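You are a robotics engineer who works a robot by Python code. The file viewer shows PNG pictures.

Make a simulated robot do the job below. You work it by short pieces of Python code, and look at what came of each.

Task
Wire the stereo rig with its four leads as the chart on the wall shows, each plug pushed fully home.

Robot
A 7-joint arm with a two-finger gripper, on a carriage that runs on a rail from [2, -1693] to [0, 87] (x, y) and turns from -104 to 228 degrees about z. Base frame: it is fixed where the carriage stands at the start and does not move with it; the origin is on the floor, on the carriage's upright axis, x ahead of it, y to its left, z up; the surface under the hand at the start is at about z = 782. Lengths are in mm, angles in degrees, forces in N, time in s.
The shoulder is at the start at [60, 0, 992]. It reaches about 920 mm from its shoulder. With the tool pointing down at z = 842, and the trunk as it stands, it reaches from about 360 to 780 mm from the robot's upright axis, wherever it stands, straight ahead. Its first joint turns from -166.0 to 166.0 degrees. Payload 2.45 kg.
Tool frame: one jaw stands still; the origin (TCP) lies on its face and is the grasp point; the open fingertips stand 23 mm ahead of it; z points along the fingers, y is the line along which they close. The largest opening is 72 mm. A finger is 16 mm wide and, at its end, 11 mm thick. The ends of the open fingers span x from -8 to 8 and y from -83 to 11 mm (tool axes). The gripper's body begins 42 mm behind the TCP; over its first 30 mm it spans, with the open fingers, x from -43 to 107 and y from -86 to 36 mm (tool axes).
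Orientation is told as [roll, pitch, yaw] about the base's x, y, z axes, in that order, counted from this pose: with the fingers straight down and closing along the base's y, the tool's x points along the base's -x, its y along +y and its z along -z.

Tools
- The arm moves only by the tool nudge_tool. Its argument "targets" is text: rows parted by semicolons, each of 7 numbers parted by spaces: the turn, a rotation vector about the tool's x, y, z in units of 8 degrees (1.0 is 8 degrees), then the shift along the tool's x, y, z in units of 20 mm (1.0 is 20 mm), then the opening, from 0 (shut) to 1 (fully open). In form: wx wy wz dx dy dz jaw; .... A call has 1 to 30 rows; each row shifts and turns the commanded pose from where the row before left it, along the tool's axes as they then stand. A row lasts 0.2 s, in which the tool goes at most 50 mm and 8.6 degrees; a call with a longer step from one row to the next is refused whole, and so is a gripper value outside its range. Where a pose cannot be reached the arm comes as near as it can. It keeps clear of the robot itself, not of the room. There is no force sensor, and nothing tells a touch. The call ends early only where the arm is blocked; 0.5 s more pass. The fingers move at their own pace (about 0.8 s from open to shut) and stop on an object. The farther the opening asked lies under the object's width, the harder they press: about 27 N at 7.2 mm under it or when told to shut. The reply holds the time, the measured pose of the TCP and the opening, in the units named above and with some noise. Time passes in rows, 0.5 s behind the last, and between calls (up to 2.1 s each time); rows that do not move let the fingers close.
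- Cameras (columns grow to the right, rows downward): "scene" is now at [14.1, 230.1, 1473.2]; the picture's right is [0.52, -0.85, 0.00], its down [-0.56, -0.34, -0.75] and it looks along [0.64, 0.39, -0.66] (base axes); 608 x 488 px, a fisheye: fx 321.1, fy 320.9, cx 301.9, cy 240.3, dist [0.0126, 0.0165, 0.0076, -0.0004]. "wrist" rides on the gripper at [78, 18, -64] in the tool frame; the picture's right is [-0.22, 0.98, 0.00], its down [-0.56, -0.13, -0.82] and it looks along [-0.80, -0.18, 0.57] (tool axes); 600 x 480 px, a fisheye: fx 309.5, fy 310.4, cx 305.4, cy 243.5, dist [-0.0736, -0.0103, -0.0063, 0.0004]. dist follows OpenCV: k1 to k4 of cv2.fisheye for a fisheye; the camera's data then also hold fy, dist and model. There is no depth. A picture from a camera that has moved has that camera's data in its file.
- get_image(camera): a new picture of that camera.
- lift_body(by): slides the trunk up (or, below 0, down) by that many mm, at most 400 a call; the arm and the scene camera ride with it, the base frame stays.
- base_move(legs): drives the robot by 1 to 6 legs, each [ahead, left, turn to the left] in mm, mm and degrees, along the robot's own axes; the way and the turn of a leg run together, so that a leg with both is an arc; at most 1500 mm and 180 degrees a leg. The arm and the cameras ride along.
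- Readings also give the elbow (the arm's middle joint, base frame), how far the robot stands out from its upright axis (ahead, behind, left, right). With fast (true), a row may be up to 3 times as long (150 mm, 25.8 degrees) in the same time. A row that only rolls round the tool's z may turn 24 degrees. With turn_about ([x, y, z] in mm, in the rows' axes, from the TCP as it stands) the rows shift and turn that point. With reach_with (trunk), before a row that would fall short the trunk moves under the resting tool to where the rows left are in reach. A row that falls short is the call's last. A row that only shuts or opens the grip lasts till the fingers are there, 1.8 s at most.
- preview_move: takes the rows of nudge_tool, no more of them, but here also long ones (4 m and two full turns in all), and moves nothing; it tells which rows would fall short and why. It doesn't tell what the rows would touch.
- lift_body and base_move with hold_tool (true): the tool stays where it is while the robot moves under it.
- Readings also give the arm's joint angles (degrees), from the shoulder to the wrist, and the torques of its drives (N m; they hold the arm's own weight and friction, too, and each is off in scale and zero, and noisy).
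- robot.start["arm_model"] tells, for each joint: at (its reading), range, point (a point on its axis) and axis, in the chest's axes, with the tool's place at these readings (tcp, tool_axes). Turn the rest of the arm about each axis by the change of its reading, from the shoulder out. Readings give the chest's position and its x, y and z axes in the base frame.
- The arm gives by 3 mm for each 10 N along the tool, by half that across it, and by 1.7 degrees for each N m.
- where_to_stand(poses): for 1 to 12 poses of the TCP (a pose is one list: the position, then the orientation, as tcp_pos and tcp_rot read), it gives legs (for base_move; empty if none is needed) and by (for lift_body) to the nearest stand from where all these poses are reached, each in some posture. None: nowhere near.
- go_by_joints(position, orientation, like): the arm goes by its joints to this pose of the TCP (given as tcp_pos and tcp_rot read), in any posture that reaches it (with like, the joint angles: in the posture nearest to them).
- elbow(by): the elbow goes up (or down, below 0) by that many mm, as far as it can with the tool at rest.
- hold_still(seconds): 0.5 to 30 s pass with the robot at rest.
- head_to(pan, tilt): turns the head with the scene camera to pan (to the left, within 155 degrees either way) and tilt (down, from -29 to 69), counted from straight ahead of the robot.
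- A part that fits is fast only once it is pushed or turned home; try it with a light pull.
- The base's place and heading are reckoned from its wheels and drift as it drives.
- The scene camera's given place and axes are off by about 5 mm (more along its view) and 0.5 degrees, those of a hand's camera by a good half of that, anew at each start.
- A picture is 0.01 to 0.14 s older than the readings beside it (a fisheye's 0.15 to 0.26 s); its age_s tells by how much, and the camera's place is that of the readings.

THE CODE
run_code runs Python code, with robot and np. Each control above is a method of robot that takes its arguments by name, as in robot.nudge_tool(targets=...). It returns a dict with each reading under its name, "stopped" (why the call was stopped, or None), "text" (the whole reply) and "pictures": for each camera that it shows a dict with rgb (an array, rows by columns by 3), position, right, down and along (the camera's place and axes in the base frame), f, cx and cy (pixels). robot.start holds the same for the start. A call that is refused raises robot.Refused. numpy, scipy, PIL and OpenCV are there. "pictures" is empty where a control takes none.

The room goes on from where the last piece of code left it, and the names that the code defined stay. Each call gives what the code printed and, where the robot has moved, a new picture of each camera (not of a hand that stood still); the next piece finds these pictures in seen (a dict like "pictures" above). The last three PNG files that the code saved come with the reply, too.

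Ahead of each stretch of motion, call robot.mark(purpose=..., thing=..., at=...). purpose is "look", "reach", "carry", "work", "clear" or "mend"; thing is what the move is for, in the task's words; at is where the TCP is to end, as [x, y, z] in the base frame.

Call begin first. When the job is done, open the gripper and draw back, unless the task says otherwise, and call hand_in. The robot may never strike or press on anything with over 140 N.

Request:
begin()

```text
The code runs in /workdir/runs/start0.
time_s: 0.0
tcp_pos: [388.3, 379.7, 1155.1]
tcp_rot: [0.0, 0.0, 0.0]
grip_width: 71.9
joint angles: [-51.9, 20.2, -3.9, 80.4, -27.3, 95.1, 19.4]
joint torques: [-1.04, -14.87, 0.15, -6.1, -0.07, 0.01, -0.16]
elbow: [172.9, 137.8, 1357.5]
trunk travel left (down, up): [-475.0, 115.0]
robot x, y, heading: [-1.4, -1.2, -0.1]
stands out: [444.0, 228.0, 440.0, 1903.0]
chest position: [-0.3, -1.5, 991.8]
chest axes: [[1.0, 0.0, 0.0], [0.0, 1.0, 0.0], [0.0, 0.0, 1.0]]
head pan, tilt: [31.6, 41.2]
at 0 s; pictures: scene, wrist
```

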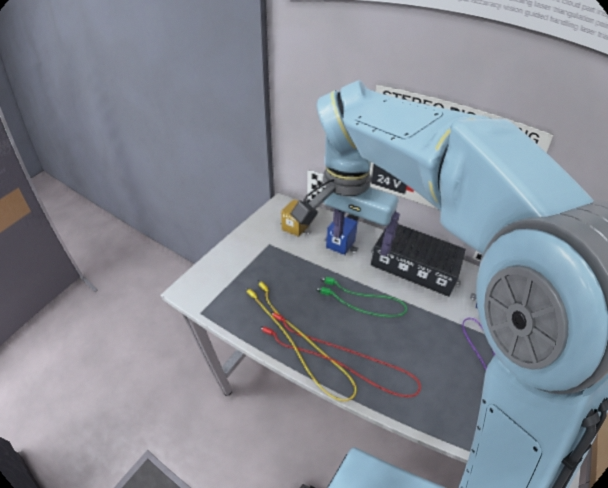

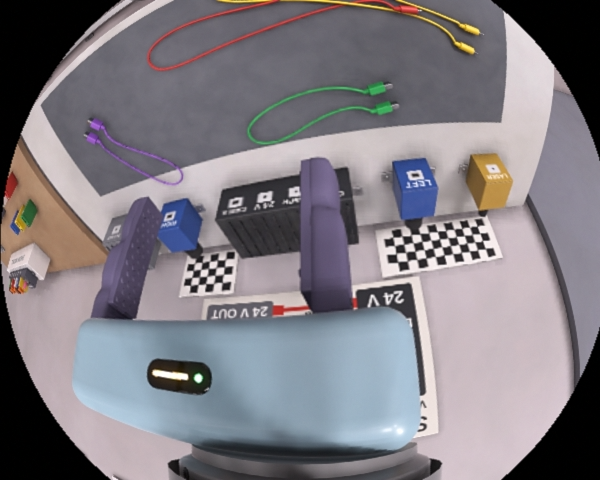

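```python
import json
s=robot.start
for k,v in s.items():
    if k=='pictures':
        for c,p in v.items():
            print(c,{kk:(vv if kk!='rgb' else vv.shape) for kk,vv in p.items()})
    else: print(k,v)
print([m for m in dir(robot) if not m.startswith('_')])
from PIL import Image
import cv2
for c in ['scene','wrist']:
    im=Image.fromarray(s['pictures'][c]['rgb']); im=im.resize((im.width*2,im.height*2),Image.LANCZOS)
    if c=='wrist': im=im.rotate(180)
    im.save(c+'0.png')
```

```text
stopped None
text time_s: 0.0
tcp_pos: [388.3, 379.7, 1155.1]
tcp_rot: [0.0, 0.0, 0.0]
grip_width: 71.9
joint angles: [-51.9, 20.2, -3.9, 80.4, -27.3, 95.1, 19.4]
joint torques: [-1.04, -14.87, 0.15, -6.1, -0.07, 0.01, -0.16]
elbow: [172.9, 137.8, 1357.5]
trunk travel left (down, up): [-475.0, 115.0]
robot x, y, heading: [-1.4, -1.2, -0.1]
stands out: [444.0, 228.0, 440.0, 1903.0]
chest position: [-0.3, -1.5, 991.8]
chest axes: [[1.0, 0.0, 0.0], [0.0, 1.0, 0.0], [0.0, 0.0, 1.0]]
head pan, tilt: [31.6, 41.2]
time_s 0.0
tcp_pos [388.3, 379.7, 1155.1]
tcp_rot [0.0, 0.0, 0.0]
grip_width 71.9
joint angles [-51.9, 20.2, -3.9, 80.4, -27.3, 95.1, 19.4]
joint torques [-1.04, -14.87, 0.15, -6.1, -0.07, 0.01, -0.16]
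elbow [172.9, 137.8, 1357.5]
trunk travel left (down, up) [-475.0, 115.0]
robot x, y, heading [-1.4, -1.2, -0.1]
stands out [444.0, 228.0, 440.0, 1903.0]
chest position [-0.3, -1.5, 991.8]
chest axes [[1.0, 0.0, 0.0], [0.0, 1.0, 0.0], [0.0, 0.0, 1.0]]
head pan, tilt [31.6, 41.2]
scene {'position': array([  14.1,  230.1, 1473.2]), 'right': array([ 0.5233, -0.8521,  0.    ]), 'down': array([-0.5612, -0.3446, -0.7525]), 'along': array([ 0.6413,  0.3938, -0.6585]), 'f': 321.1, 'cx': 301.9, 'cy': 240.3, 'fy': 320.9, 'dist': array([ 0.0126,  0.0165,  0.0076, -0.0004]), 'model': 'fisheye', 'age_s': 0.219, 'rgb': (488, 608, 3)}
wrist {'position': array([ 310.2,  396.9, 1220.9]), 'right': array([ 2.181e-01,  9.759e-01, -4.000e-04]), 'down': array([ 0.561 , -0.125 ,  0.8184]), 'along': array([ 0.7986, -0.1787, -0.5747]), 'f': 309.5, 'cx': 305.4, 'cy': 243.5, 'fy': 310.4, 'dist': array([-0.0736, -0.0103, -0.0063,  0.0004]), 'model': 'fisheye', 'age_s': 0.182, 'rgb': (480, 600, 3)}
arm_model {'at': [-51.94, 20.22, -3.91, 80.41, -27.27, 95.07, 19.39], 'range': [[-164.0, 164.0], [-84.0, 118.0], [-147.0, 147.0], [2.0, 147.0], [-164.0, 164.0], [-164.0, 164.0], [-172.0, 172.0]], 'point': [[60.0, 0.0, -168.4], [60.0, 0.0, 0.0], [85.9, 33.2, 114.3], [170.6, 137.1, 367.7], [242.9, 218.7, 386.2], [387.8, 379.8, 345.7], [387.8, 379.8, 275.7]], 'axis': [[0.0, 0.0, -1.0], [-0.7874, 0.6164, 0.0], [0.2131, 0.2722, 0.9383], [-0.7461, 0.6655, -0.0236], [0.6575, 0.7307, -0.1837], [-0.287, 0.8171, -0.5], [0.0001, 0.0003, -1.0]], 'slides': [False, False, False, False, False, False, False], 'tcp': [387.8, 379.8, 164.1], 'tool_axes': [[-1.0, 0.0005, -0.0001], [0.0005, 1.0, 0.0002], [0.0001, 0.0003, -1.0]]}
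['Refused', 'start']
at 0 s; pictures: scene0.png, wrist0.png
```

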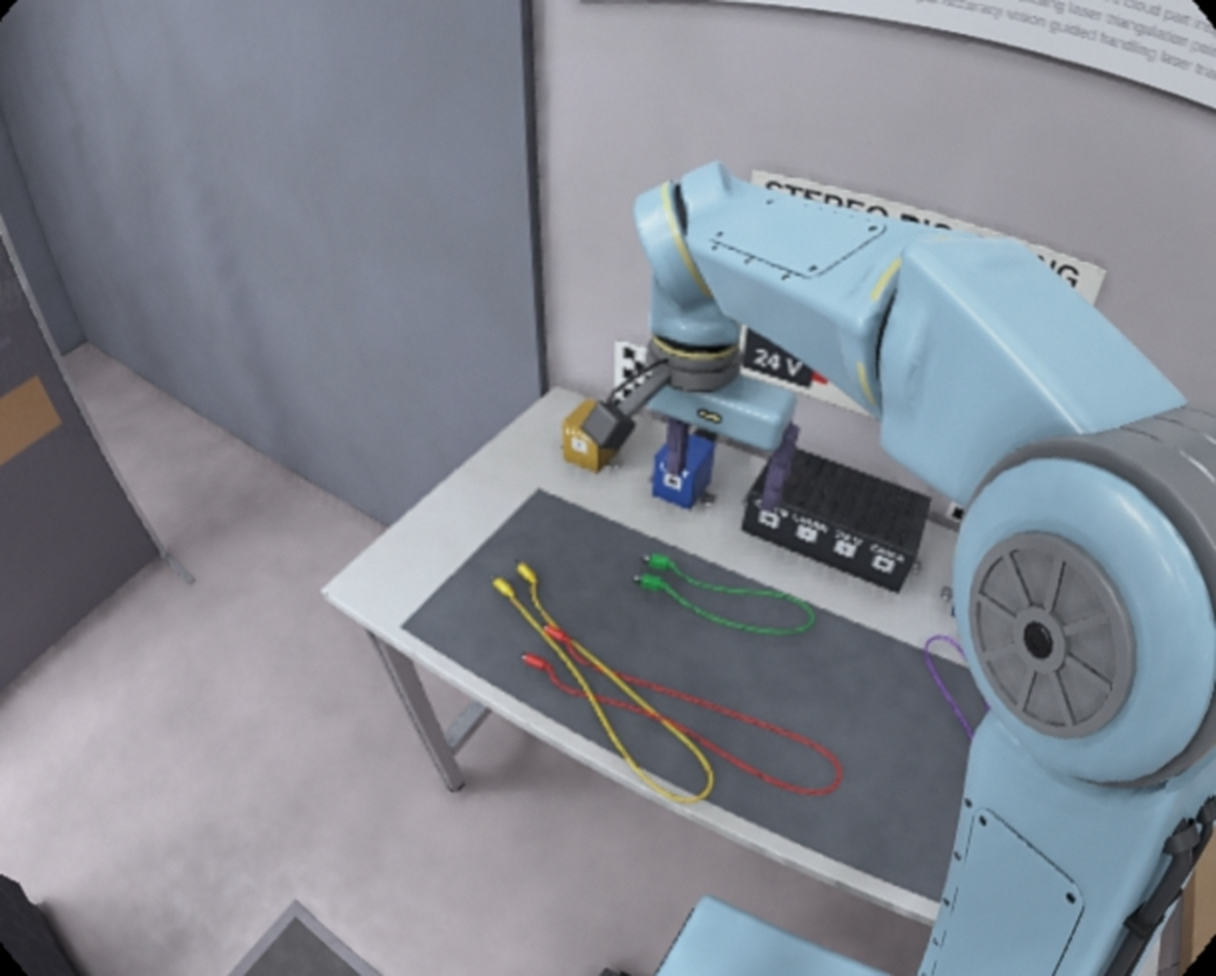

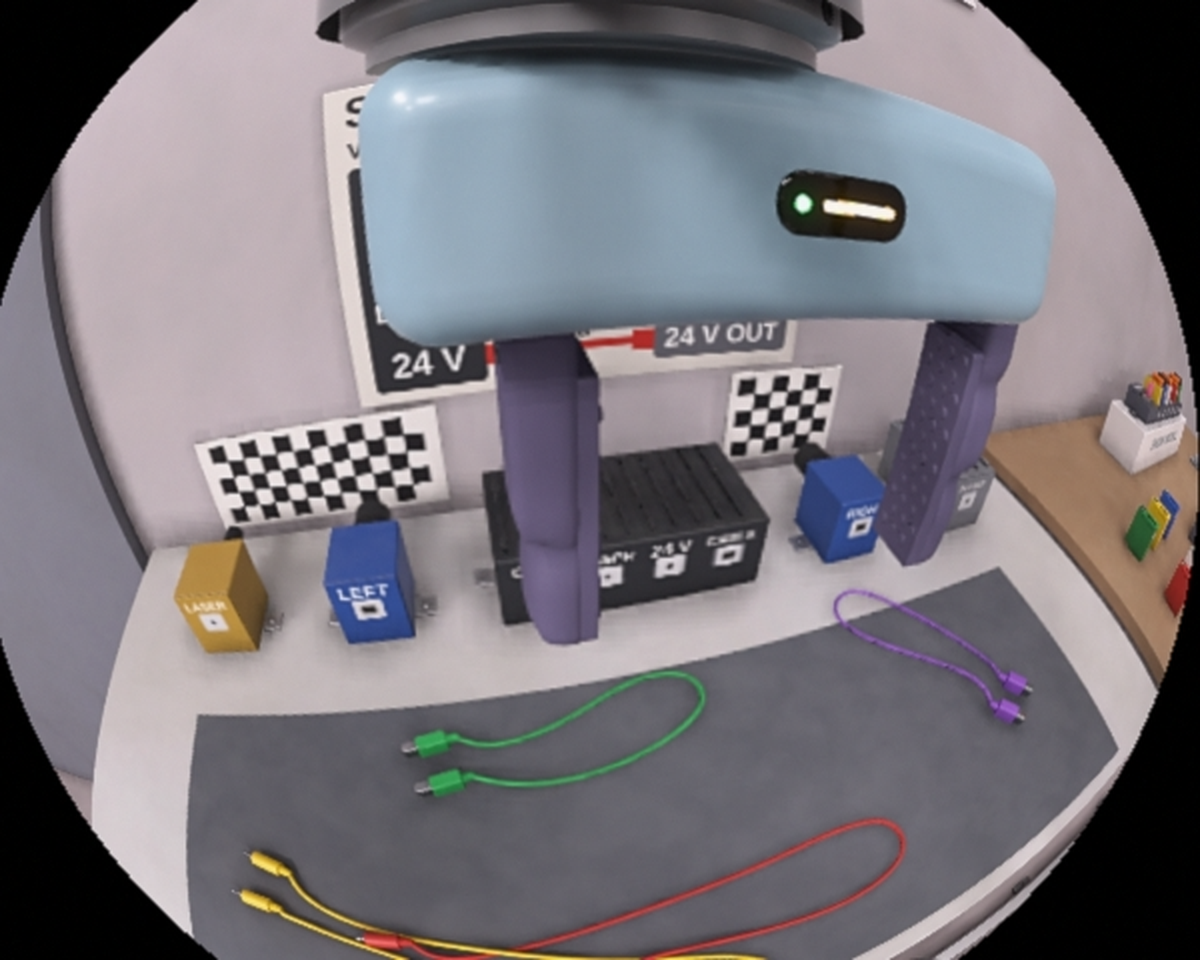

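```python
from scipy.spatial.transform import Rotation as Rot
from PIL import ImageDraw
np.set_printoptions(precision=1,suppress=True,linewidth=150)
def camR(p): return np.array([p['right'],p['down'],p['along']],float).T
def proj(p,P):
    P=np.atleast_2d(np.array(P,float)); c=(P-np.array(p['position']))@camR(p)
    r=np.hypot(c[:,0],c[:,1]); th=np.arctan2(r,c[:,2]); k=p['dist']
    td=th*(1+k[0]*th**2+k[1]*th**4+k[2]*th**6+k[3]*th**8)
    s=td/np.maximum(r,1e-9)
    return np.c_[p['cx']+p['f']*c[:,0]*s,p['cy']+p['fy']*c[:,1]*s]
def ray(p,uv):
    uv=np.atleast_2d(np.array(uv,float)); x=(uv[:,0]-p['cx'])/p['f']; y=(uv[:,1]-p['cy'])/p['fy']
    td=np.hypot(x,y); th=td.copy(); k=p['dist']
    for i in range(20):
        f=th*(1+k[0]*th**2+k[1]*th**4+k[2]*th**6+k[3]*th**8)-td
        df=1+3*k[0]*th**2+5*k[1]*th**4+7*k[2]*th**6+9*k[3]*th**8
        th=th-f/df
    s=np.sin(th)/np.maximum(td,1e-9)
    return np.c_[x*s,y*s,np.cos(th)]@camR(p).T
def onz(p,uv,z):
    d=ray(p,uv); o=np.array(p['position']); t=(z-o[2])/d[:,2]; return o+d*t[:,None]
def onplane(p,uv,P0,n):
    d=ray(p,uv); o=np.array(p['position']); n=np.array(n,float); t=((np.array(P0)-o)@n)/(d@n); return o+d*t[:,None]
def tri(obs):
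    A=np.zeros((3,3)); b=np.zeros(3); L=[]
    for p,uv in obs:
        d=ray(p,uv)[0]; o=np.array(p['position']); M=np.eye(3)-np.outer(d,d); A+=M; b+=M@o; L.append((M,o))
    X=np.linalg.solve(A,b); return X,[round(float(np.linalg.norm(M@(X-o))),1) for M,o in L]
def snap(cam,n=6):
    ps=[robot.get_image(camera=cam) for i in range(n)]
    pp=[r['pictures'][cam] for r in ps]
    p=dict(pp[-1]); p['rgb']=np.mean([q['rgb'].astype(float) for q in pp],0)
    for k in ['position','right','down','along']: p[k]=np.mean([q[k] for q in pp],0)
    if 'tcp_pos' in ps[0]:
        p['tcp_pos']=np.mean([r['tcp_pos'] for r in ps],0); p['tcp_rot']=ps[-1]['tcp_rot']
    p['raw']=ps
    return p
def view(p,origin,ex,ey,w,h,res):
    # plane-rectified view: origin = top-left, ex=right, ey=down (unit), res px/mm
    u,v=np.meshgrid(np.arange(int(w*res))/res,np.arange(int(h*res))/res)
    P=np.array(origin,float)+u[...,None]*np.array(ex,float)+v[...,None]*np.array(ey,float)
    uv=proj(p,P.reshape(-1,3)).reshape(u.shape+(2,)).astype(np.float32)
    return cv2.remap(np.asarray(p['rgb'],np.float32),uv[...,0],uv[...,1],cv2.INTER_CUBIC).clip(0,255).astype(np.uint8)
def topview(p,x0,x1,y0,y1,z,res,grid=50):
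    im=Image.fromarray(view(p,[x1,y1,z],[0,-1,0],[-1,0,0],y1-y0,x1-x0,res)); d=ImageDraw.Draw(im)
    for x in range(int(np.ceil(x0/grid)*grid),int(x1)+1,grid):
        v=(x1-x)*res; d.line([0,v,12,v],fill=(255,255,0)); d.text((14,v-5),str(x),fill=(255,255,0))
        for y in range(int(np.ceil(y0/grid)*grid),int(y1)+1,grid):
            u=(y1-y)*res; d.line([u-3,v,u+3,v],fill=(0,255,255)); d.line([u,v-3,u,v+3],fill=(0,255,255))
    for y in range(int(np.ceil(y0/grid)*grid),int(y1)+1,grid):
        u=(y1-y)*res; d.line([u,0,u,12],fill=(255,255,0)); d.text((u+2,12),str(y),fill=(255,255,0))
    return im
def crop(p,u0,v0,u1,v1,s,rot=False,marks=None,tick=10,gam=1.0):
    a=np.asarray(p['rgb'],np.float32)
    uu,vv=np.meshgrid(u0+np.arange(int((u1-u0)*s))/s,v0+np.arange(int((v1-v0)*s))/s)
    if rot: uu=uu[::-1,::-1]; vv=vv[::-1,::-1]
    b=cv2.remap(a,uu.astype(np.float32),vv.astype(np.float32),cv2.INTER_CUBIC).clip(0,255)
    b=255*(b/255)**gam
    im=Image.fromarray(b.astype(np.uint8)); d=ImageDraw.Draw(im)
    W,H=im.size
    def T(u,v):
        x=(u-u0)*s; y=(v-v0)*s
        return (W-1-x,H-1-y) if rot else (x,y)
    for u in range(int(np.ceil(u0/tick)*tick),int(u1),tick):
        x,_=T(u,v0); d.line([x,0,x,6],fill=(255,255,0)); d.text((x+2,6),str(u),fill=(255,255,0))
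    for v in range(int(np.ceil(v0/tick)*tick),int(v1),tick):
        _,y=T(u0,v); d.line([0,y,6,y],fill=(255,255,0)); d.text((8,y-5),str(v),fill=(255,255,0))
    if marks is not None:
        for m in marks:
            x,y=T(m[0],m[1]); d.line([x-4,y,x+4,y],fill=(0,255,255)); d.line([x,y-4,x,y+4],fill=(0,255,255))
    return im
S0=snap('scene',8); W0=snap('wrist',8)
print(S0['raw'][0].keys()); print(S0['raw'][0]['text'])
topview(S0,250,850,-300,800,782,1.2).save('a.png')
topview(W0,250,850,-300,800,782,1.2).save('b.png')
crop(S0,270,180,480,330,6).save('c.png')
```

```text
dict_keys(['stopped', 'text', 'taken', 'pictures'])
taken
at 0 s; pictures: a.png, b.png, c.png
```

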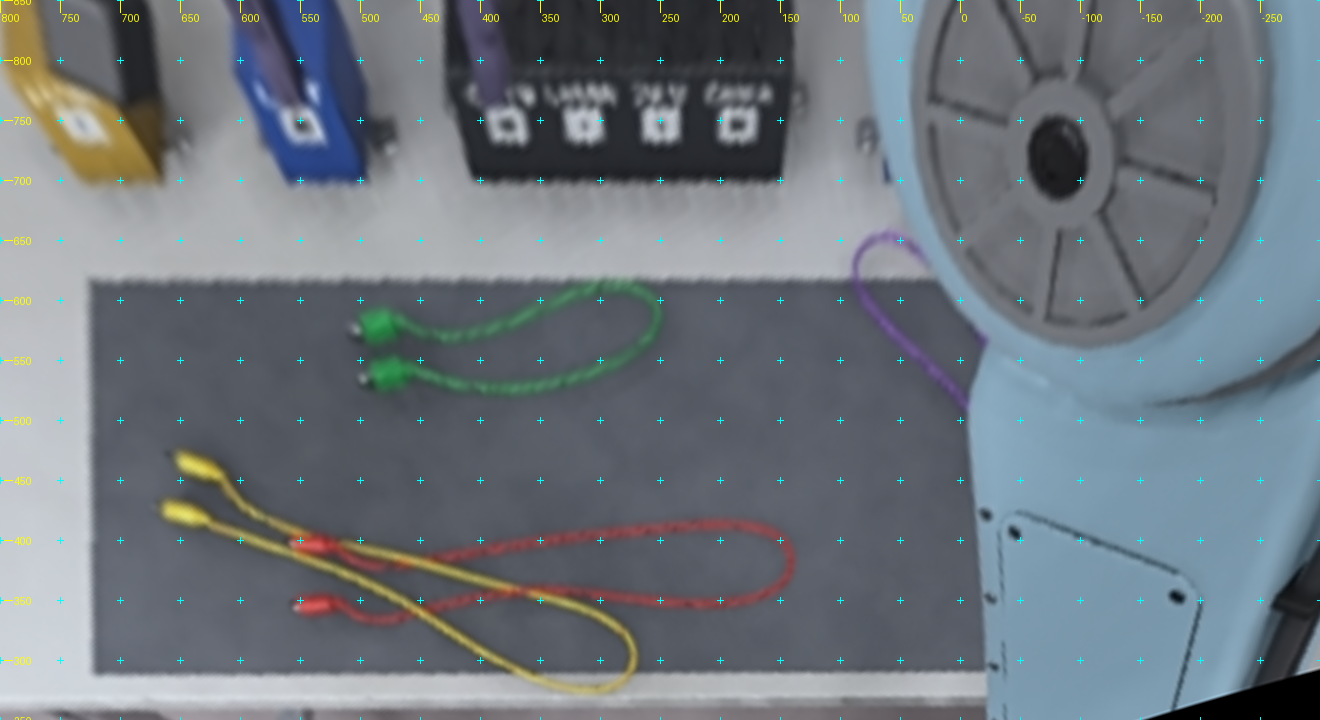

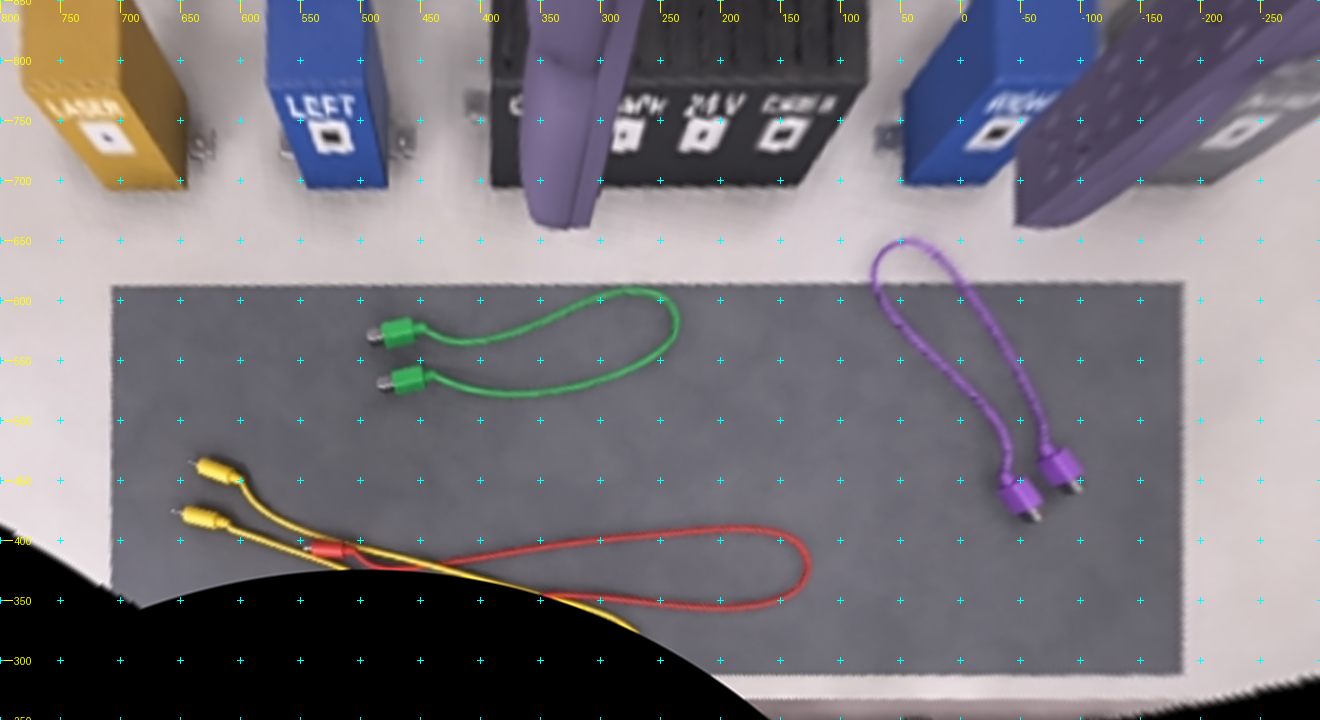

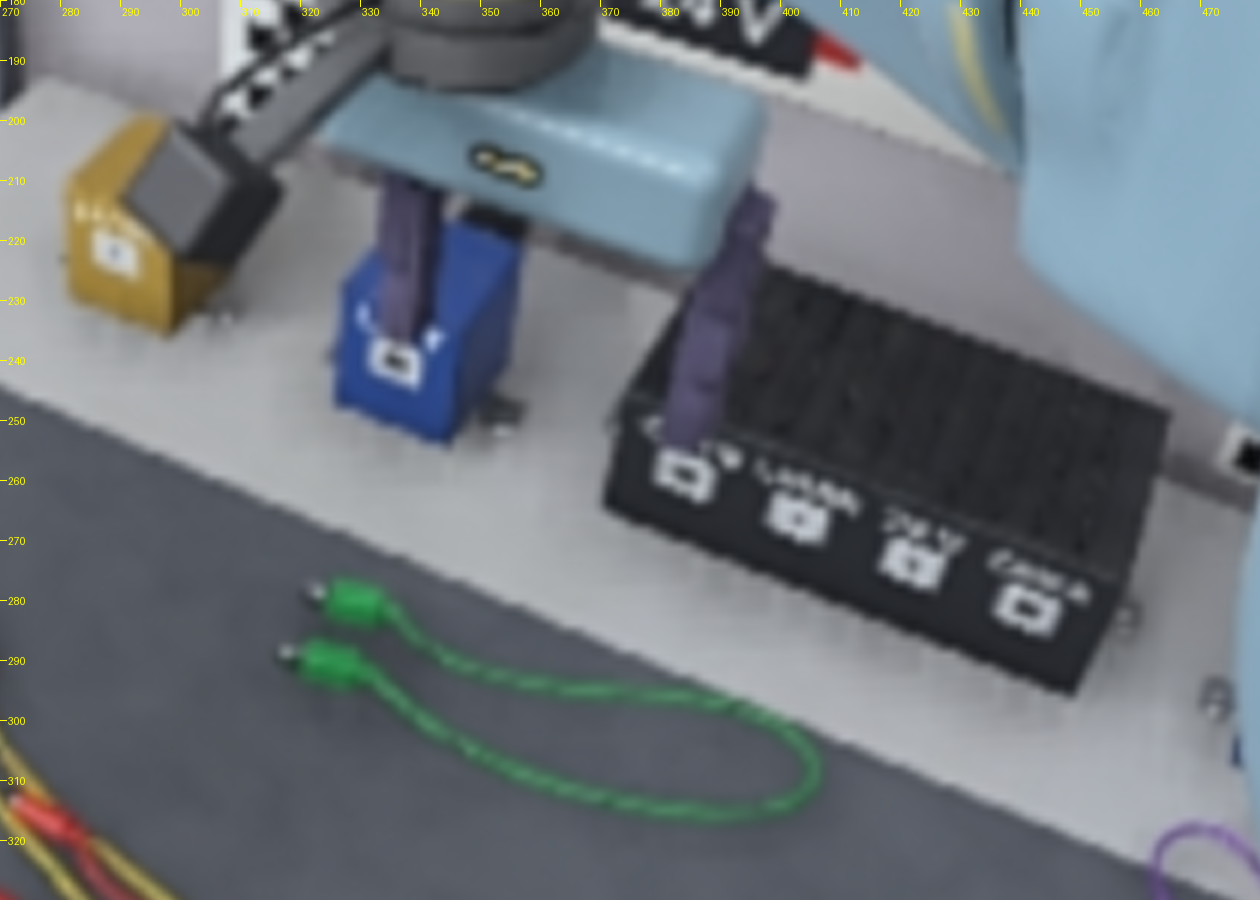

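```python
np.set_printoptions(precision=2,suppress=True,linewidth=150)
print(np.array([r['pictures']['wrist']['position'] for r in W0['raw']]))
print(np.array([r['pictures']['wrist']['along'] for r in W0['raw']])*1000)
print(np.array([r['pictures']['scene']['position'] for r in S0['raw']]))
a=np.array([r['pictures']['wrist']['rgb'] for r in W0['raw']]).astype(float); print(a.std(0).mean())
for pose in ([672,512,845,0,0,0],[668,512,845,0,-20,0],[668,680,845,0,-20,0],[668,670,845,30,-20,0],[668,670,845,45,-20,0],[668,670,845,0,-45,0]):
    print(pose,robot.where_to_stand(poses=[pose])['text'])
print(robot.preview_move(targets="0 0 -11 5 0 0 1; 0 0 0 0 0 5 1"))
for nm,p in (('a',S0),('b',W0)):
    im=Image.fromarray(view(p,[697,780,900],[0,-1,0],[0,0,-1],1050,140,1.5)); im.save(nm+'.png')
crop(W0,380,130,530,230,8,rot=True).save('c.png')
```

```text
[[ 310.2  396.9 1220.9]
 [ 310.2  396.9 1220.9]
 [ 310.2  396.9 1220.9]
 [ 310.2  396.9 1220.9]
 [ 310.2  396.9 1220.9]
 [ 310.2  396.9 1220.9]
 [ 310.2  396.9 1220.9]
 [ 310.2  396.9 1220.9]]
[[ 798.6 -178.7 -574.7]
 [ 798.6 -178.7 -574.7]
 [ 798.6 -178.7 -574.7]
 [ 798.6 -178.7 -574.7]
 [ 798.6 -178.7 -574.7]
 [ 798.6 -178.7 -574.7]
 [ 798.6 -178.7 -574.7]
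 [ 798.6 -178.7 -574.7]]
[[  14.1  230.1 1473.2]
 [  14.1  230.1 1473.2]
 [  14.1  230.1 1473.2]
 [  14.1  230.1 1473.2]
 [  14.1  230.1 1473.2]
 [  14.1  230.1 1473.2]
 [  14.1  230.1 1473.2]
 [  14.1  230.1 1473.2]]
5.971336987535881
[672, 512, 845, 0, 0, 0] legs: None
by: None
[668, 512, 845, 0, -20, 0] legs: [[-0.1, 84.3, 0.0]]
by: 0.0
[668, 680, 845, 0, -20, 0] legs: None
by: None
[668, 670, 845, 30, -20, 0] legs: None
by: None
[668, 670, 845, 45, -20, 0] legs: None
by: None
[668, 670, 845, 0, -45, 0] legs: None
by: None
{'stopped': None, 'text': 'every row is in reach', 'every row is in reach': '', 'pictures': {}}
at 0 s; pictures: scene, wrist, a.png, b.png, c.png
```

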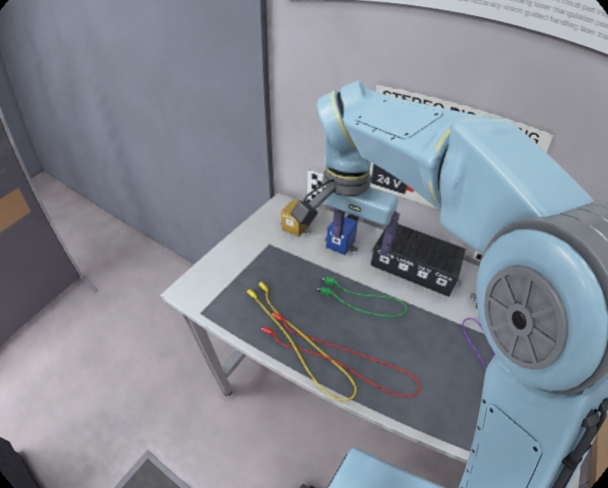

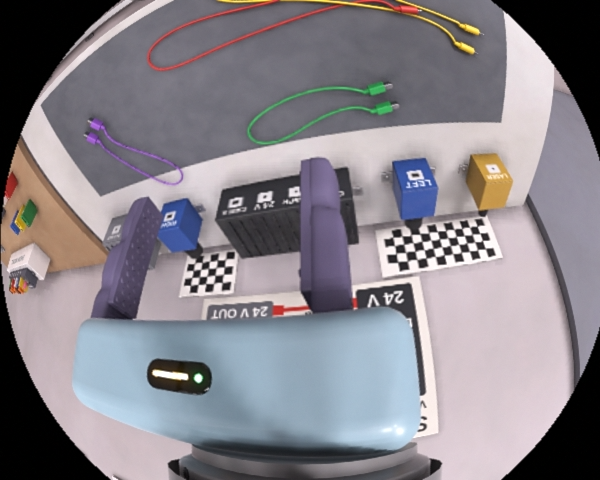

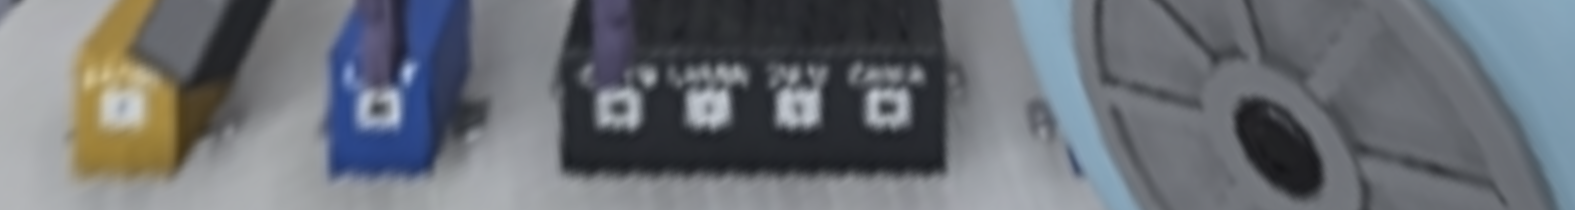

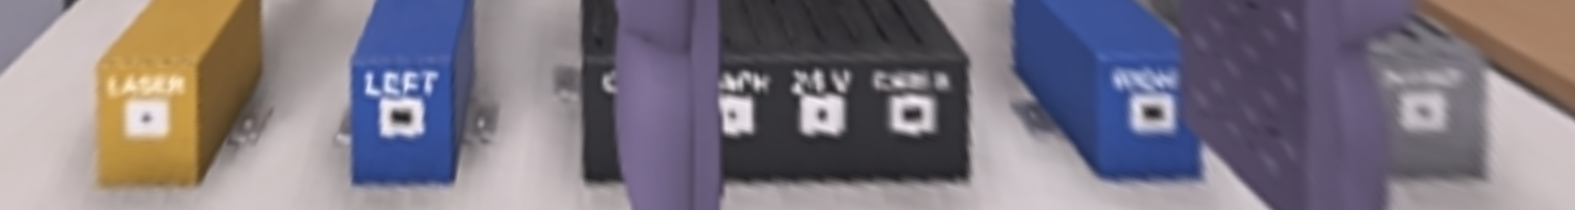

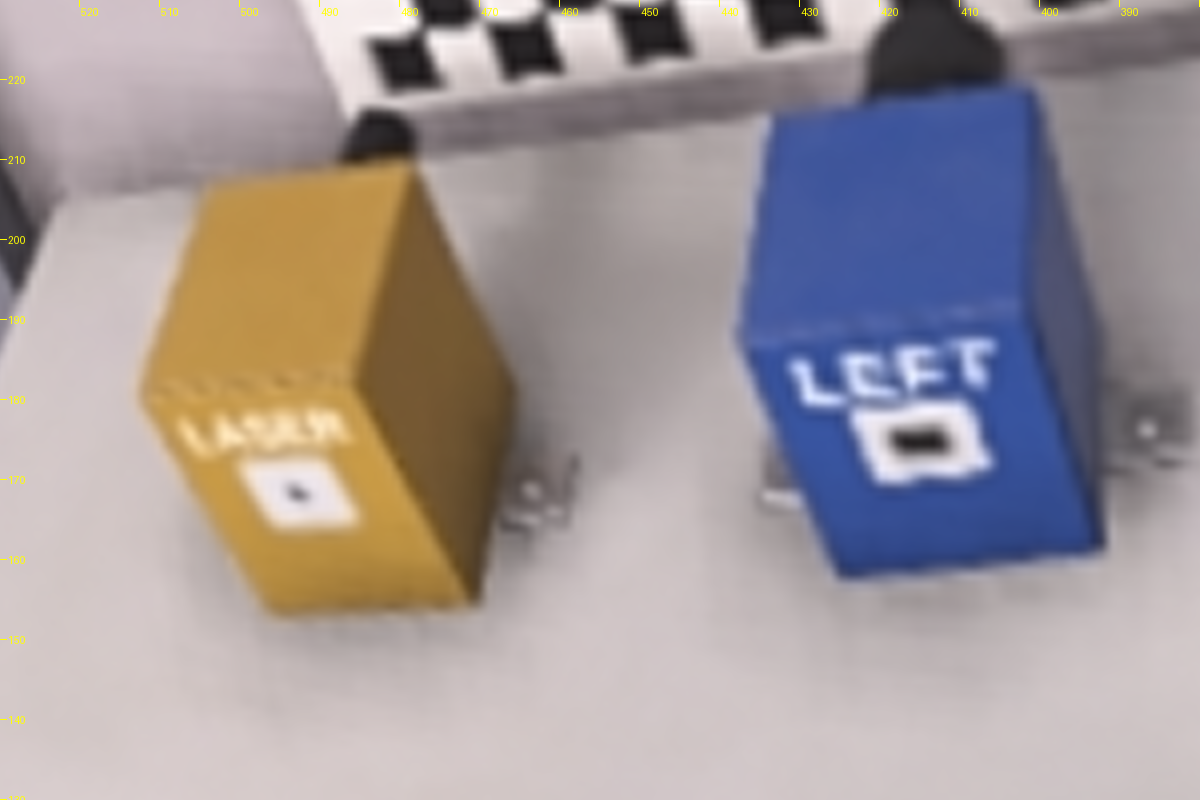

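```python
import time
AM=robot.start['arm_model']
R0=np.diag([-1.,1,-1])
def Rof(rpy): return Rot.from_euler('xyz',rpy,degrees=True).as_matrix()@R0
def rpyof(R): return Rot.from_matrix(R@R0.T).as_euler('xyz',degrees=True)
_P=np.array(AM['point']); _A=np.array(AM['axis']); _A/=np.linalg.norm(_A,axis=1)[:,None]; _q0=np.array(AM['at'])
_T=np.array(AM['tcp']); _TR=Rot.from_matrix(np.array(AM['tool_axes']).T).as_matrix()
def fk(q,chest=(0,87,992),hd=0):
    R=Rot.from_euler('z',hd,degrees=True).as_matrix(); t=np.array(chest,float); pts=[];axs=[]
    for i in range(7):
        pts.append(R@_P[i]+t); axs.append(R@_A[i])
        Ri=Rot.from_rotvec(_A[i]*np.radians(q[i]-_q0[i])).as_matrix()
        t=t+R@(_P[i]-Ri@_P[i]); R=R@Ri
    return R@_T+t,R@_TR,np.array(pts),np.array(axs)
for q4 in (2,10,20,30,40,60):
    q=_q0.copy(); q[3]=q4; p,R,pts,_=fk(q); print(q4,np.linalg.norm(pts[5]-pts[1]))
t=time.time()
for pitch in (-20,-30,-45,-60):
    for roll in (0,30,45,60):
        R=Rot.from_euler('x',roll,degrees=True).as_matrix()@Rof([0,pitch,0])
        g=np.array([673,682,826.]); tcp=g-R@np.array([0,-7,19.])
        w=tcp-R[:,2]*181.6
        r=robot.where_to_stand(poses=[list(map(float,tcp))+list(map(float,rpyof(R)))])
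        print(pitch,roll,tcp,round(np.hypot(w[0]-60,w[1]-87)),round(np.hypot(w[0],w[1]-87)-60),r['text'].replace('\n',' '))
print(time.time()-t)
```

```text
2 731.3364642496169
10 734.0330468064316
20 732.4366870621308
30 725.3351356902582
40 712.7844997169317
60 671.7762774022552
-20 0 [666.5  689.   843.85] 812 793 legs: None by: None
-20 30 [666.5  679.14 844.96] 744 729 legs: None by: None
-20 45 [666.5  674.32 843.57] 717 704 legs: None by: None
-20 60 [666.5  670.04 840.99] 697 685 legs: [[-0.1, 84.3, 0.0], [0.0, 0.0, 15.0]] by: 0.0
-30 0 [663.5  689.   842.45] 791 771 legs: None by: None
-30 30 [663.5  679.83 843.75] 726 710 legs: None by: None
-30 45 [663.5  675.31 842.58] 700 685 legs: [[-0.1, 84.3, 0.0], [0.0, 0.0, 15.0]] by: 0.0
-30 60 [663.5  671.25 840.29] 681 667 legs: [[-0.1, 84.3, 0.0]] by: 0.0
-45 0 [659.56 689.   839.44] 764 743 legs: None by: None
-45 30 [659.56 681.34 841.14] 709 690 legs: [[-0.1, 84.3, 0.0], [0.0, 0.0, 30.0]] by: 0.0
-45 45 [659.56 677.45 840.45] 687 669 legs: [[-0.1, 84.3, 0.0]] by: 0.0
-45 60 [659.56 673.86 838.78] 670 653 legs: [[-0.1, 84.3, 0.0]] by: 0.0
-60 0 [656.55 689.   835.5 ] 745 722 legs: None by: None
-60 30 [656.55 683.31 837.73] 705 683 legs: [[-0.1, 84.3, 0.0], [0.0, 0.0, 15.0]] by: -100.0
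-60 45 [656.55 680.23 837.67] 688 667 legs: [[-0.1, 84.3, 0.0]] by: 0.0
-60 60 [656.55 677.27 836.81] 674 655 legs: [[-0.1, 84.3, 0.0]] by: -100.0
4.973177671432495
at 0 s; pictures: scene, wrist
```

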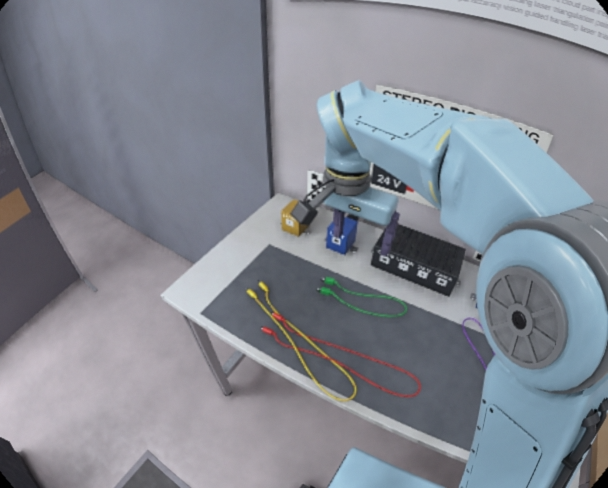

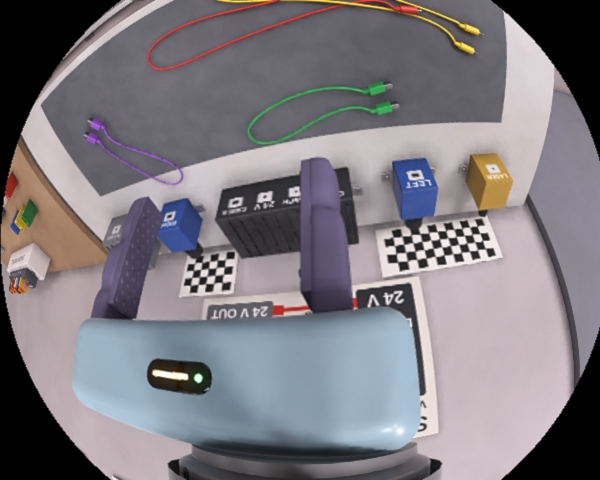

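```python
robot.mark(purpose="reach",thing="stand at the stereo rig from which all sockets are in reach",at=[388,465,1155])
r=robot.base_move(legs=[[0,85,0]])
print(r['text'])
S1=snap('scene',12); W1=snap('wrist',12)
print(W1['position'],S1['position'])
crop(W1,60,60,540,340,2.5,rot=True,tick=20).save('a.png')
```

```text
time_s: 0.9
tcp_pos: [388.4, 468.2, 1156.2]
tcp_rot: [-0.1, 0.0, 0.0]
grip_width: 71.9
joint angles: [-52.0, 20.3, -3.9, 80.4, -27.3, 95.1, 19.4]
joint torques: [0.27, -15.83, -0.61, -6.23, -0.23, 0.12, -0.17]
elbow: [171.8, 223.1, 1360.5]
trunk travel left (down, up): [-475.0, 115.0]
robot x, y, heading: [4.4, 85.0, -0.1]
stands out: [444.0, 228.0, 442.0, 1990.0]
chest position: [0.2, 88.8, 992.8]
chest axes: [[1.0, 0.0, 0.0], [0.0, 1.0, -0.0014], [0.0, 0.0014, 1.0]]
head pan, tilt: [31.6, 41.2]
[ 310.1  486.5 1218.5] [  14.1  318.4 1472.9]
at 1 s; pictures: scene, wrist, a.png
```

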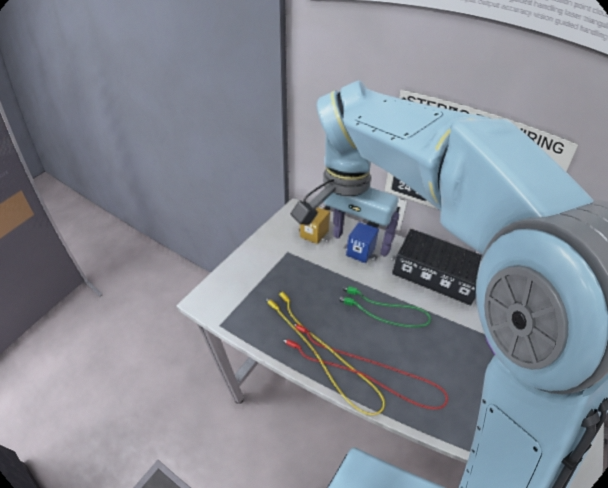

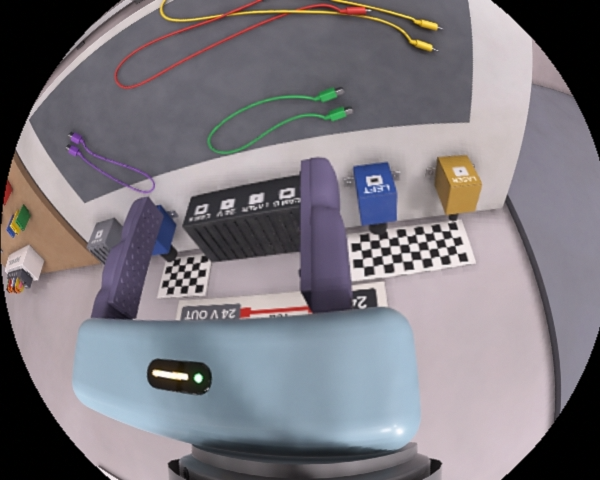

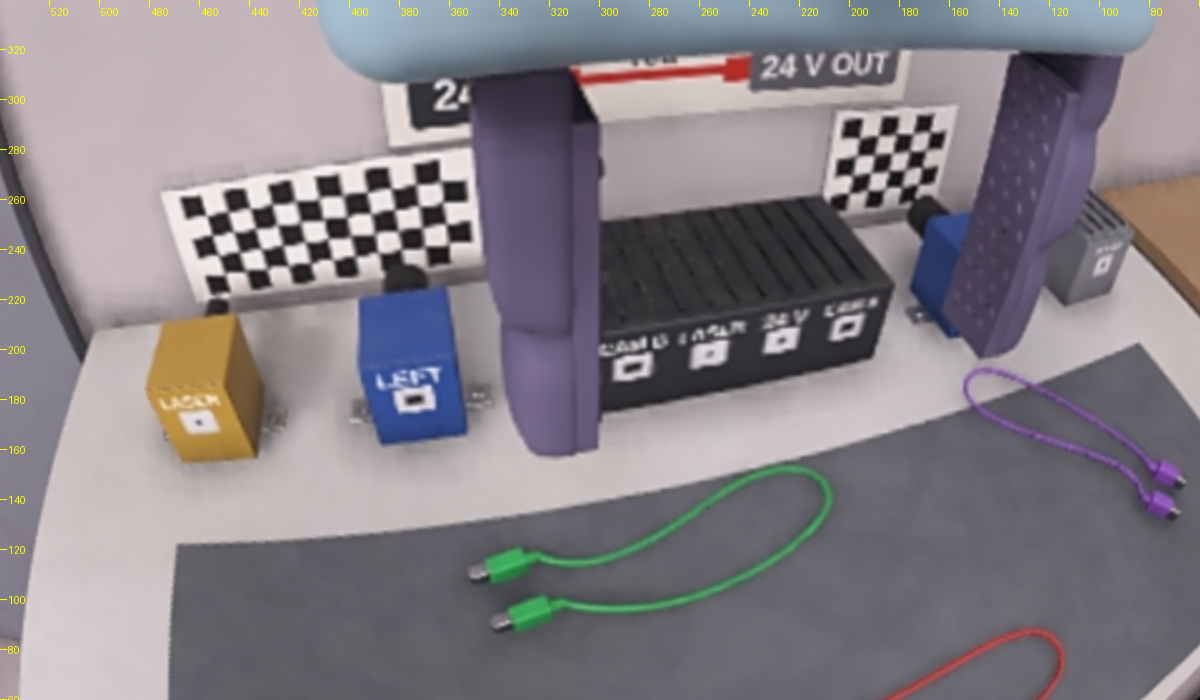

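```python
from scipy.optimize import least_squares
from scipy.spatial.transform import Slerp
CH=np.array([0.2,88.5,992.3])
rng_=np.array(AM['range'])
def ik(p,R,q0,elbow_up=0.02):
    def f(q):
        pp,RR,pts,_=fk(q,CH)
        return np.r_[pp-p,300*Rot.from_matrix(RR@R.T).as_rotvec(),0.02*(q-q0)]
    s=least_squares(f,np.clip(q0,rng_[:,0]+.01,rng_[:,1]-.01),bounds=(rng_[:,0],rng_[:,1]))
    return s.x,np.linalg.norm(s.fun[:6])
class St: pass
st=St(); st.p=np.array([388.3,468.3,1155.7]); st.R=Rof([0,0,0]); st.jaw=1.0; st.last=r
def rows_from(poses,p=None,R=None):
    p=st.p.copy() if p is None else p; R=st.R.copy() if R is None else R; rows=[]
    for (p1,R1,j) in poses:
        w=Rot.from_matrix(R.T@R1).as_rotvec(degrees=True)/8; d=R.T@(p1-p)/20
        rows.append(np.r_[w,d,j]); p=p1; R=R1
    return rows
def txt(rows): return '; '.join(' '.join('%.5f'%v for v in r) for r in rows)
def seg(p0,Ra,j0,p1,Rb,j1,n):
    sl=Slerp([0,1],Rot.from_matrix([Ra,Rb]))
    return [(p0+(p1-p0)*t,sl(t).as_matrix(),j0+(j1-j0)*t) for t in np.arange(1,n+1)/n]
def curve(keys,vmax=42,wmax=8.0,ease=True,nmin=2):
    # keys: list of (pos,[roll,pitch,yaw],jaw) incl. start; smooth through them; orientation = Rz(yaw)Rx(roll)Ry(pitch)
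    from scipy.interpolate import PchipInterpolator
    K=np.array([np.r_[k[0],k[1],k[2]] for k in keys],float)
    L=[0]
    for a,b in zip(K[:-1],K[1:]): L.append(L[-1]+max(np.linalg.norm(b[:3]-a[:3])/vmax,np.linalg.norm(b[3:6]-a[3:6])/wmax,1e-3))
    f=PchipInterpolator(L,K,axis=0); s=np.linspace(0,L[-1],600); Q=f(s)
    ds=np.maximum(np.linalg.norm(np.diff(Q[:,:3],axis=0),axis=1)/vmax,np.linalg.norm(np.diff(Q[:,3:6],axis=0),axis=1)/wmax)+1e-9
    c=np.r_[0,np.cumsum(ds)]; n=max(nmin,int(np.ceil(c[-1]+(1.0 if ease else 0))))
    wts=np.ones(n)
    if ease and n>=3: wts[0]=0.55; wts[-1]=0.45
    t=np.cumsum(wts)/wts.sum()*c[-1]
    Q=f(np.interp(t,c,s))
    return [(q[:3],Rg(*q[3:6]),float(np.clip(q[6],0,1))) for q in Q],Q
def Rg(roll,pitch,yaw): return Rot.from_euler('ZXY',[yaw,roll,pitch],degrees=True).as_matrix()@R0
st.e=np.array([0.,0,0])
LOG=[]
def run(poses,e=None,preview=False):
    rows=rows_from(poses)
    if preview: return robot.preview_move(targets=txt(rows))['text']
    r=robot.nudge_tool(targets=txt(rows))
    st.p,st.R,st.jaw=poses[-1][0].copy(),poses[-1][1].copy(),poses[-1][2]; st.last=r
    if e is not None: st.e=np.array(e,float)
    Rm=Rof(r['tcp_rot'])
    print('t',r['time_s'],'stopped',r['stopped'],'tcp',r['tcp_pos'],r['tcp_rot'],'grip',r['grip_width'])
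    print('  cmd',st.p,'err',np.array(r['tcp_pos'])-st.p,'rot err',Rot.from_matrix(Rm@st.R.T).as_rotvec(degrees=True))
    print('  q',r['joint angles'],'tau',r['joint torques'],'elbow',r['elbow'],'chest',r['chest position'])
    if r['stopped']: print(r['text'])
    LOG.append((st.p.copy(),st.R.copy(),r))
    return r
def go(keys,preview=False,**kw):
    poses,Q=curve([(st.p,st.e,st.jaw)]+list(keys),**kw)
    if preview: print(len(poses),'rows'); return run(poses,preview=True)
    return run(poses,e=Q[-1,3:6])
def look(n=12,cam='wrist'):
    p=snap(cam,n); del p['raw']; p['cmd_p']=st.p.copy(); p['cmd_R']=st.R.copy(); p['rd']={k:v for k,v in st.last.items() if k!='pictures'}
    return p
for W in (W0,W1): print(W['position'])
topview(W1,380,680,-150,150,789,3,grid=25).save('a.png')
topview(W0,380,680,-150,150,789,3,grid=25).save('b.png')
q=np.array(r['joint angles'])
poses,Q=curve([(st.p,st.e,1),([485,-45,870],[0,-20,-140],0.5)])
for (p,R,j) in poses:
    q,e=ik(p,R,q); print(p,q.round(0),round(e,2))
print(go([([485,-45,870],[0,-20,-140],0.5)],preview=True))
```

```text
[ 310.2  396.9 1220.9]
[ 310.1  486.5 1218.5]
[ 391.25  452.62 1146.97] [-52.  19.  -5.  84. -26.  91.  24.] 0.0
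[ 396.63  424.1  1131.1 ] [-51.  16.  -7.  91. -24.  86.  31.] 0.0
[ 402.    395.58 1115.23] [-50.  15.  -9.  96. -23.  80.  38.] 0.0
[ 407.37  367.07 1099.35] [-50.  13. -12. 101. -22.  76.  45.] 0.0
[ 412.74  338.55 1083.48] [-49.  12. -14. 106. -22.  71.  52.] 0.0
[ 418.12  310.03 1067.61] [-48.  12. -16. 109. -22.  68.  59.] 0.0
[ 423.49  281.52 1051.74] [-47.  12. -19. 113. -22.  64.  65.] 0.0
[ 428.86  253.   1035.86] [-46.  13. -21. 116. -21.  61.  71.] 0.0
[ 434.23  224.48 1019.99] [-45.  14. -24. 118. -21.  58.  76.] 0.0
[ 439.6   195.97 1004.12] [-43.  15. -26. 120. -20.  55.  81.] 0.0
[444.98 167.45 988.25] [-41.  17. -29. 121. -19.  53.  85.] 0.0
[450.35 138.93 972.38] [-39.  20. -31. 121. -17.  51.  88.] 0.0
[455.72 110.42 956.5 ] [-36.  23. -33. 121. -15.  49.  91.] 0.0
[461.09  81.9  940.63] [-33.  26. -35. 121. -13.  48.  93.] 0.0
[466.47  53.38 924.76] [-29.  30. -36. 120. -10.  48.  95.] 0.0
[471.84  24.87 908.89] [-25.  33. -37. 118.  -8.  49.  97.] 0.0
[477.21  -3.65 893.01] [-22.  37. -37. 115.  -5.  50.  98.] 0.0
[482.58 -32.17 877.14] [-18.  41. -38. 112.  -3.  52. 100.] 0.0
[485. -45. 870.] [-16.  43. -38. 110.  -2.  53. 101.] 0.0
19 rows
every row is in reach
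at 1 s; pictures: scene, wrist, a.png, b.png
```

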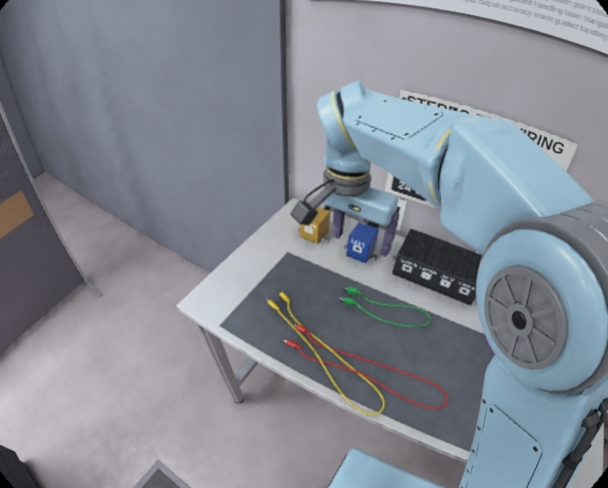

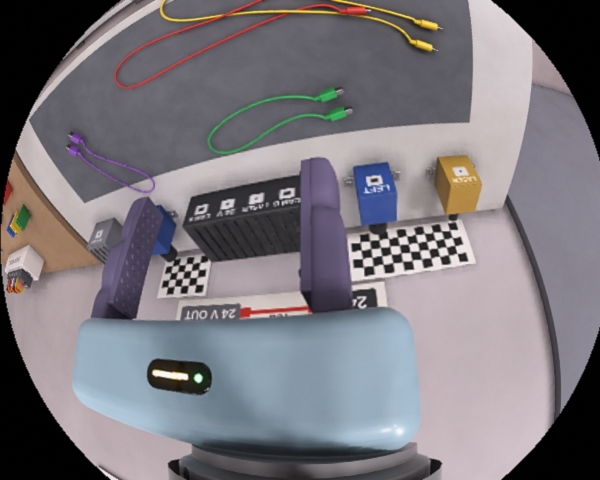

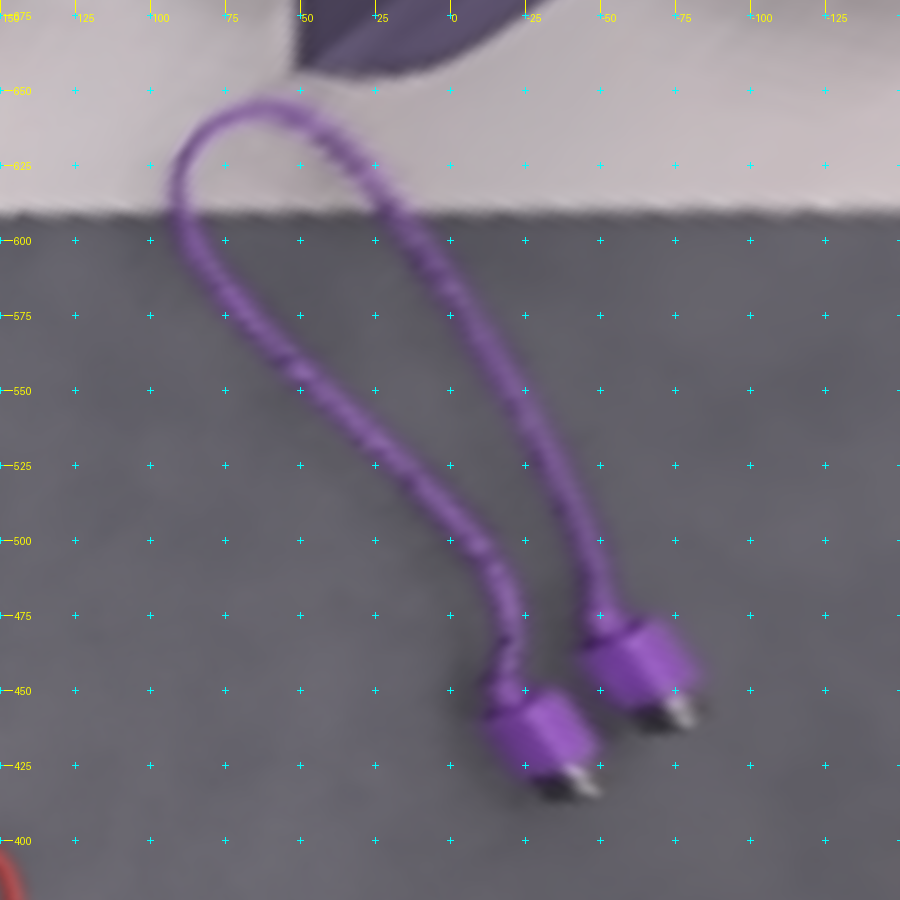

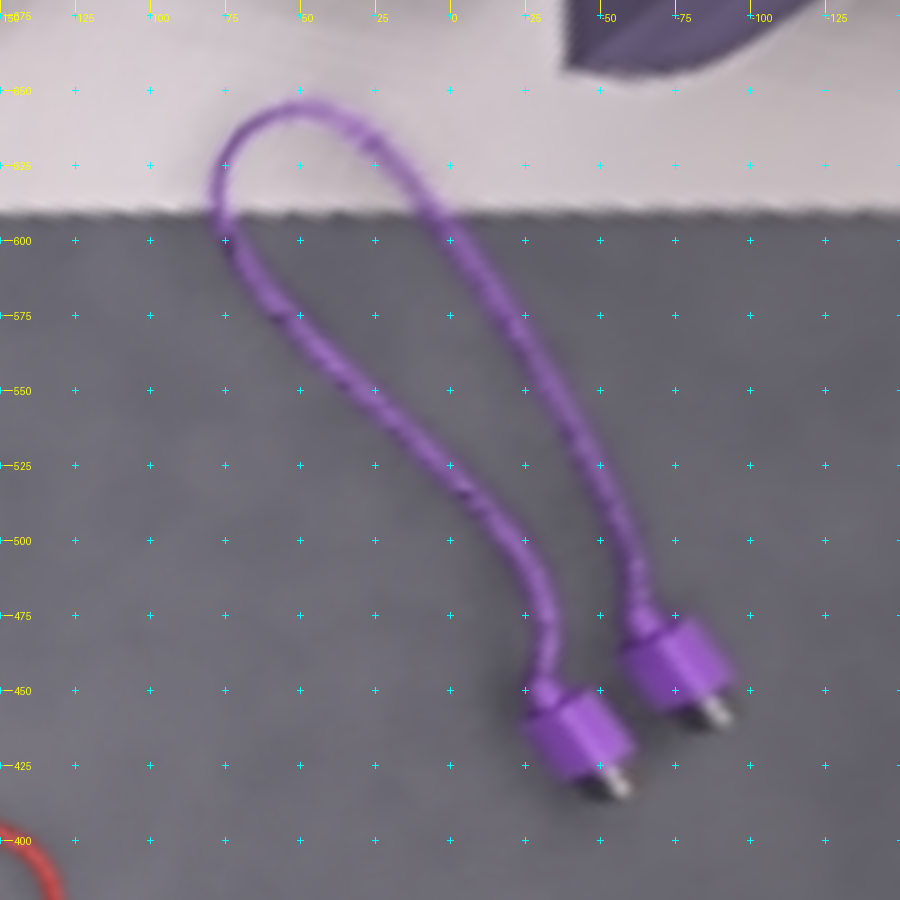

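```python
robot.mark(purpose="reach",thing="first plug of the purple lead",at=[470,-73,807])
r=go([([440,215,1010],[0,-14,-38],0.75)])
W2=look(12); S2=look(12,'scene')
crop(W2,0,0,600,340,2.2,rot=True,tick=20).save('a.png')
crop(S2,380,70,600,240,5).save('b.png')
```

```text
t 3.1 stopped None tcp [439.5, 212.1, 1011.1] [-0.1, -13.8, -38.1] grip 54.4
  cmd [ 440.  215. 1010.] err [-0.5 -2.9  1.1] rot err [ 0.05  0.22 -0.12]
  q [-41.2, 11.8, -19.3, 122.3, -25.1, 46.9, 57.7] tau [-1.22, -9.71, -0.23, -5.09, -0.15, 0.04, -0.18] elbow [154.5, 151.9, 1382.0] chest [0.7, 84.0, 992.5]
at 3 s; pictures: scene, wrist, a.png, b.png
```

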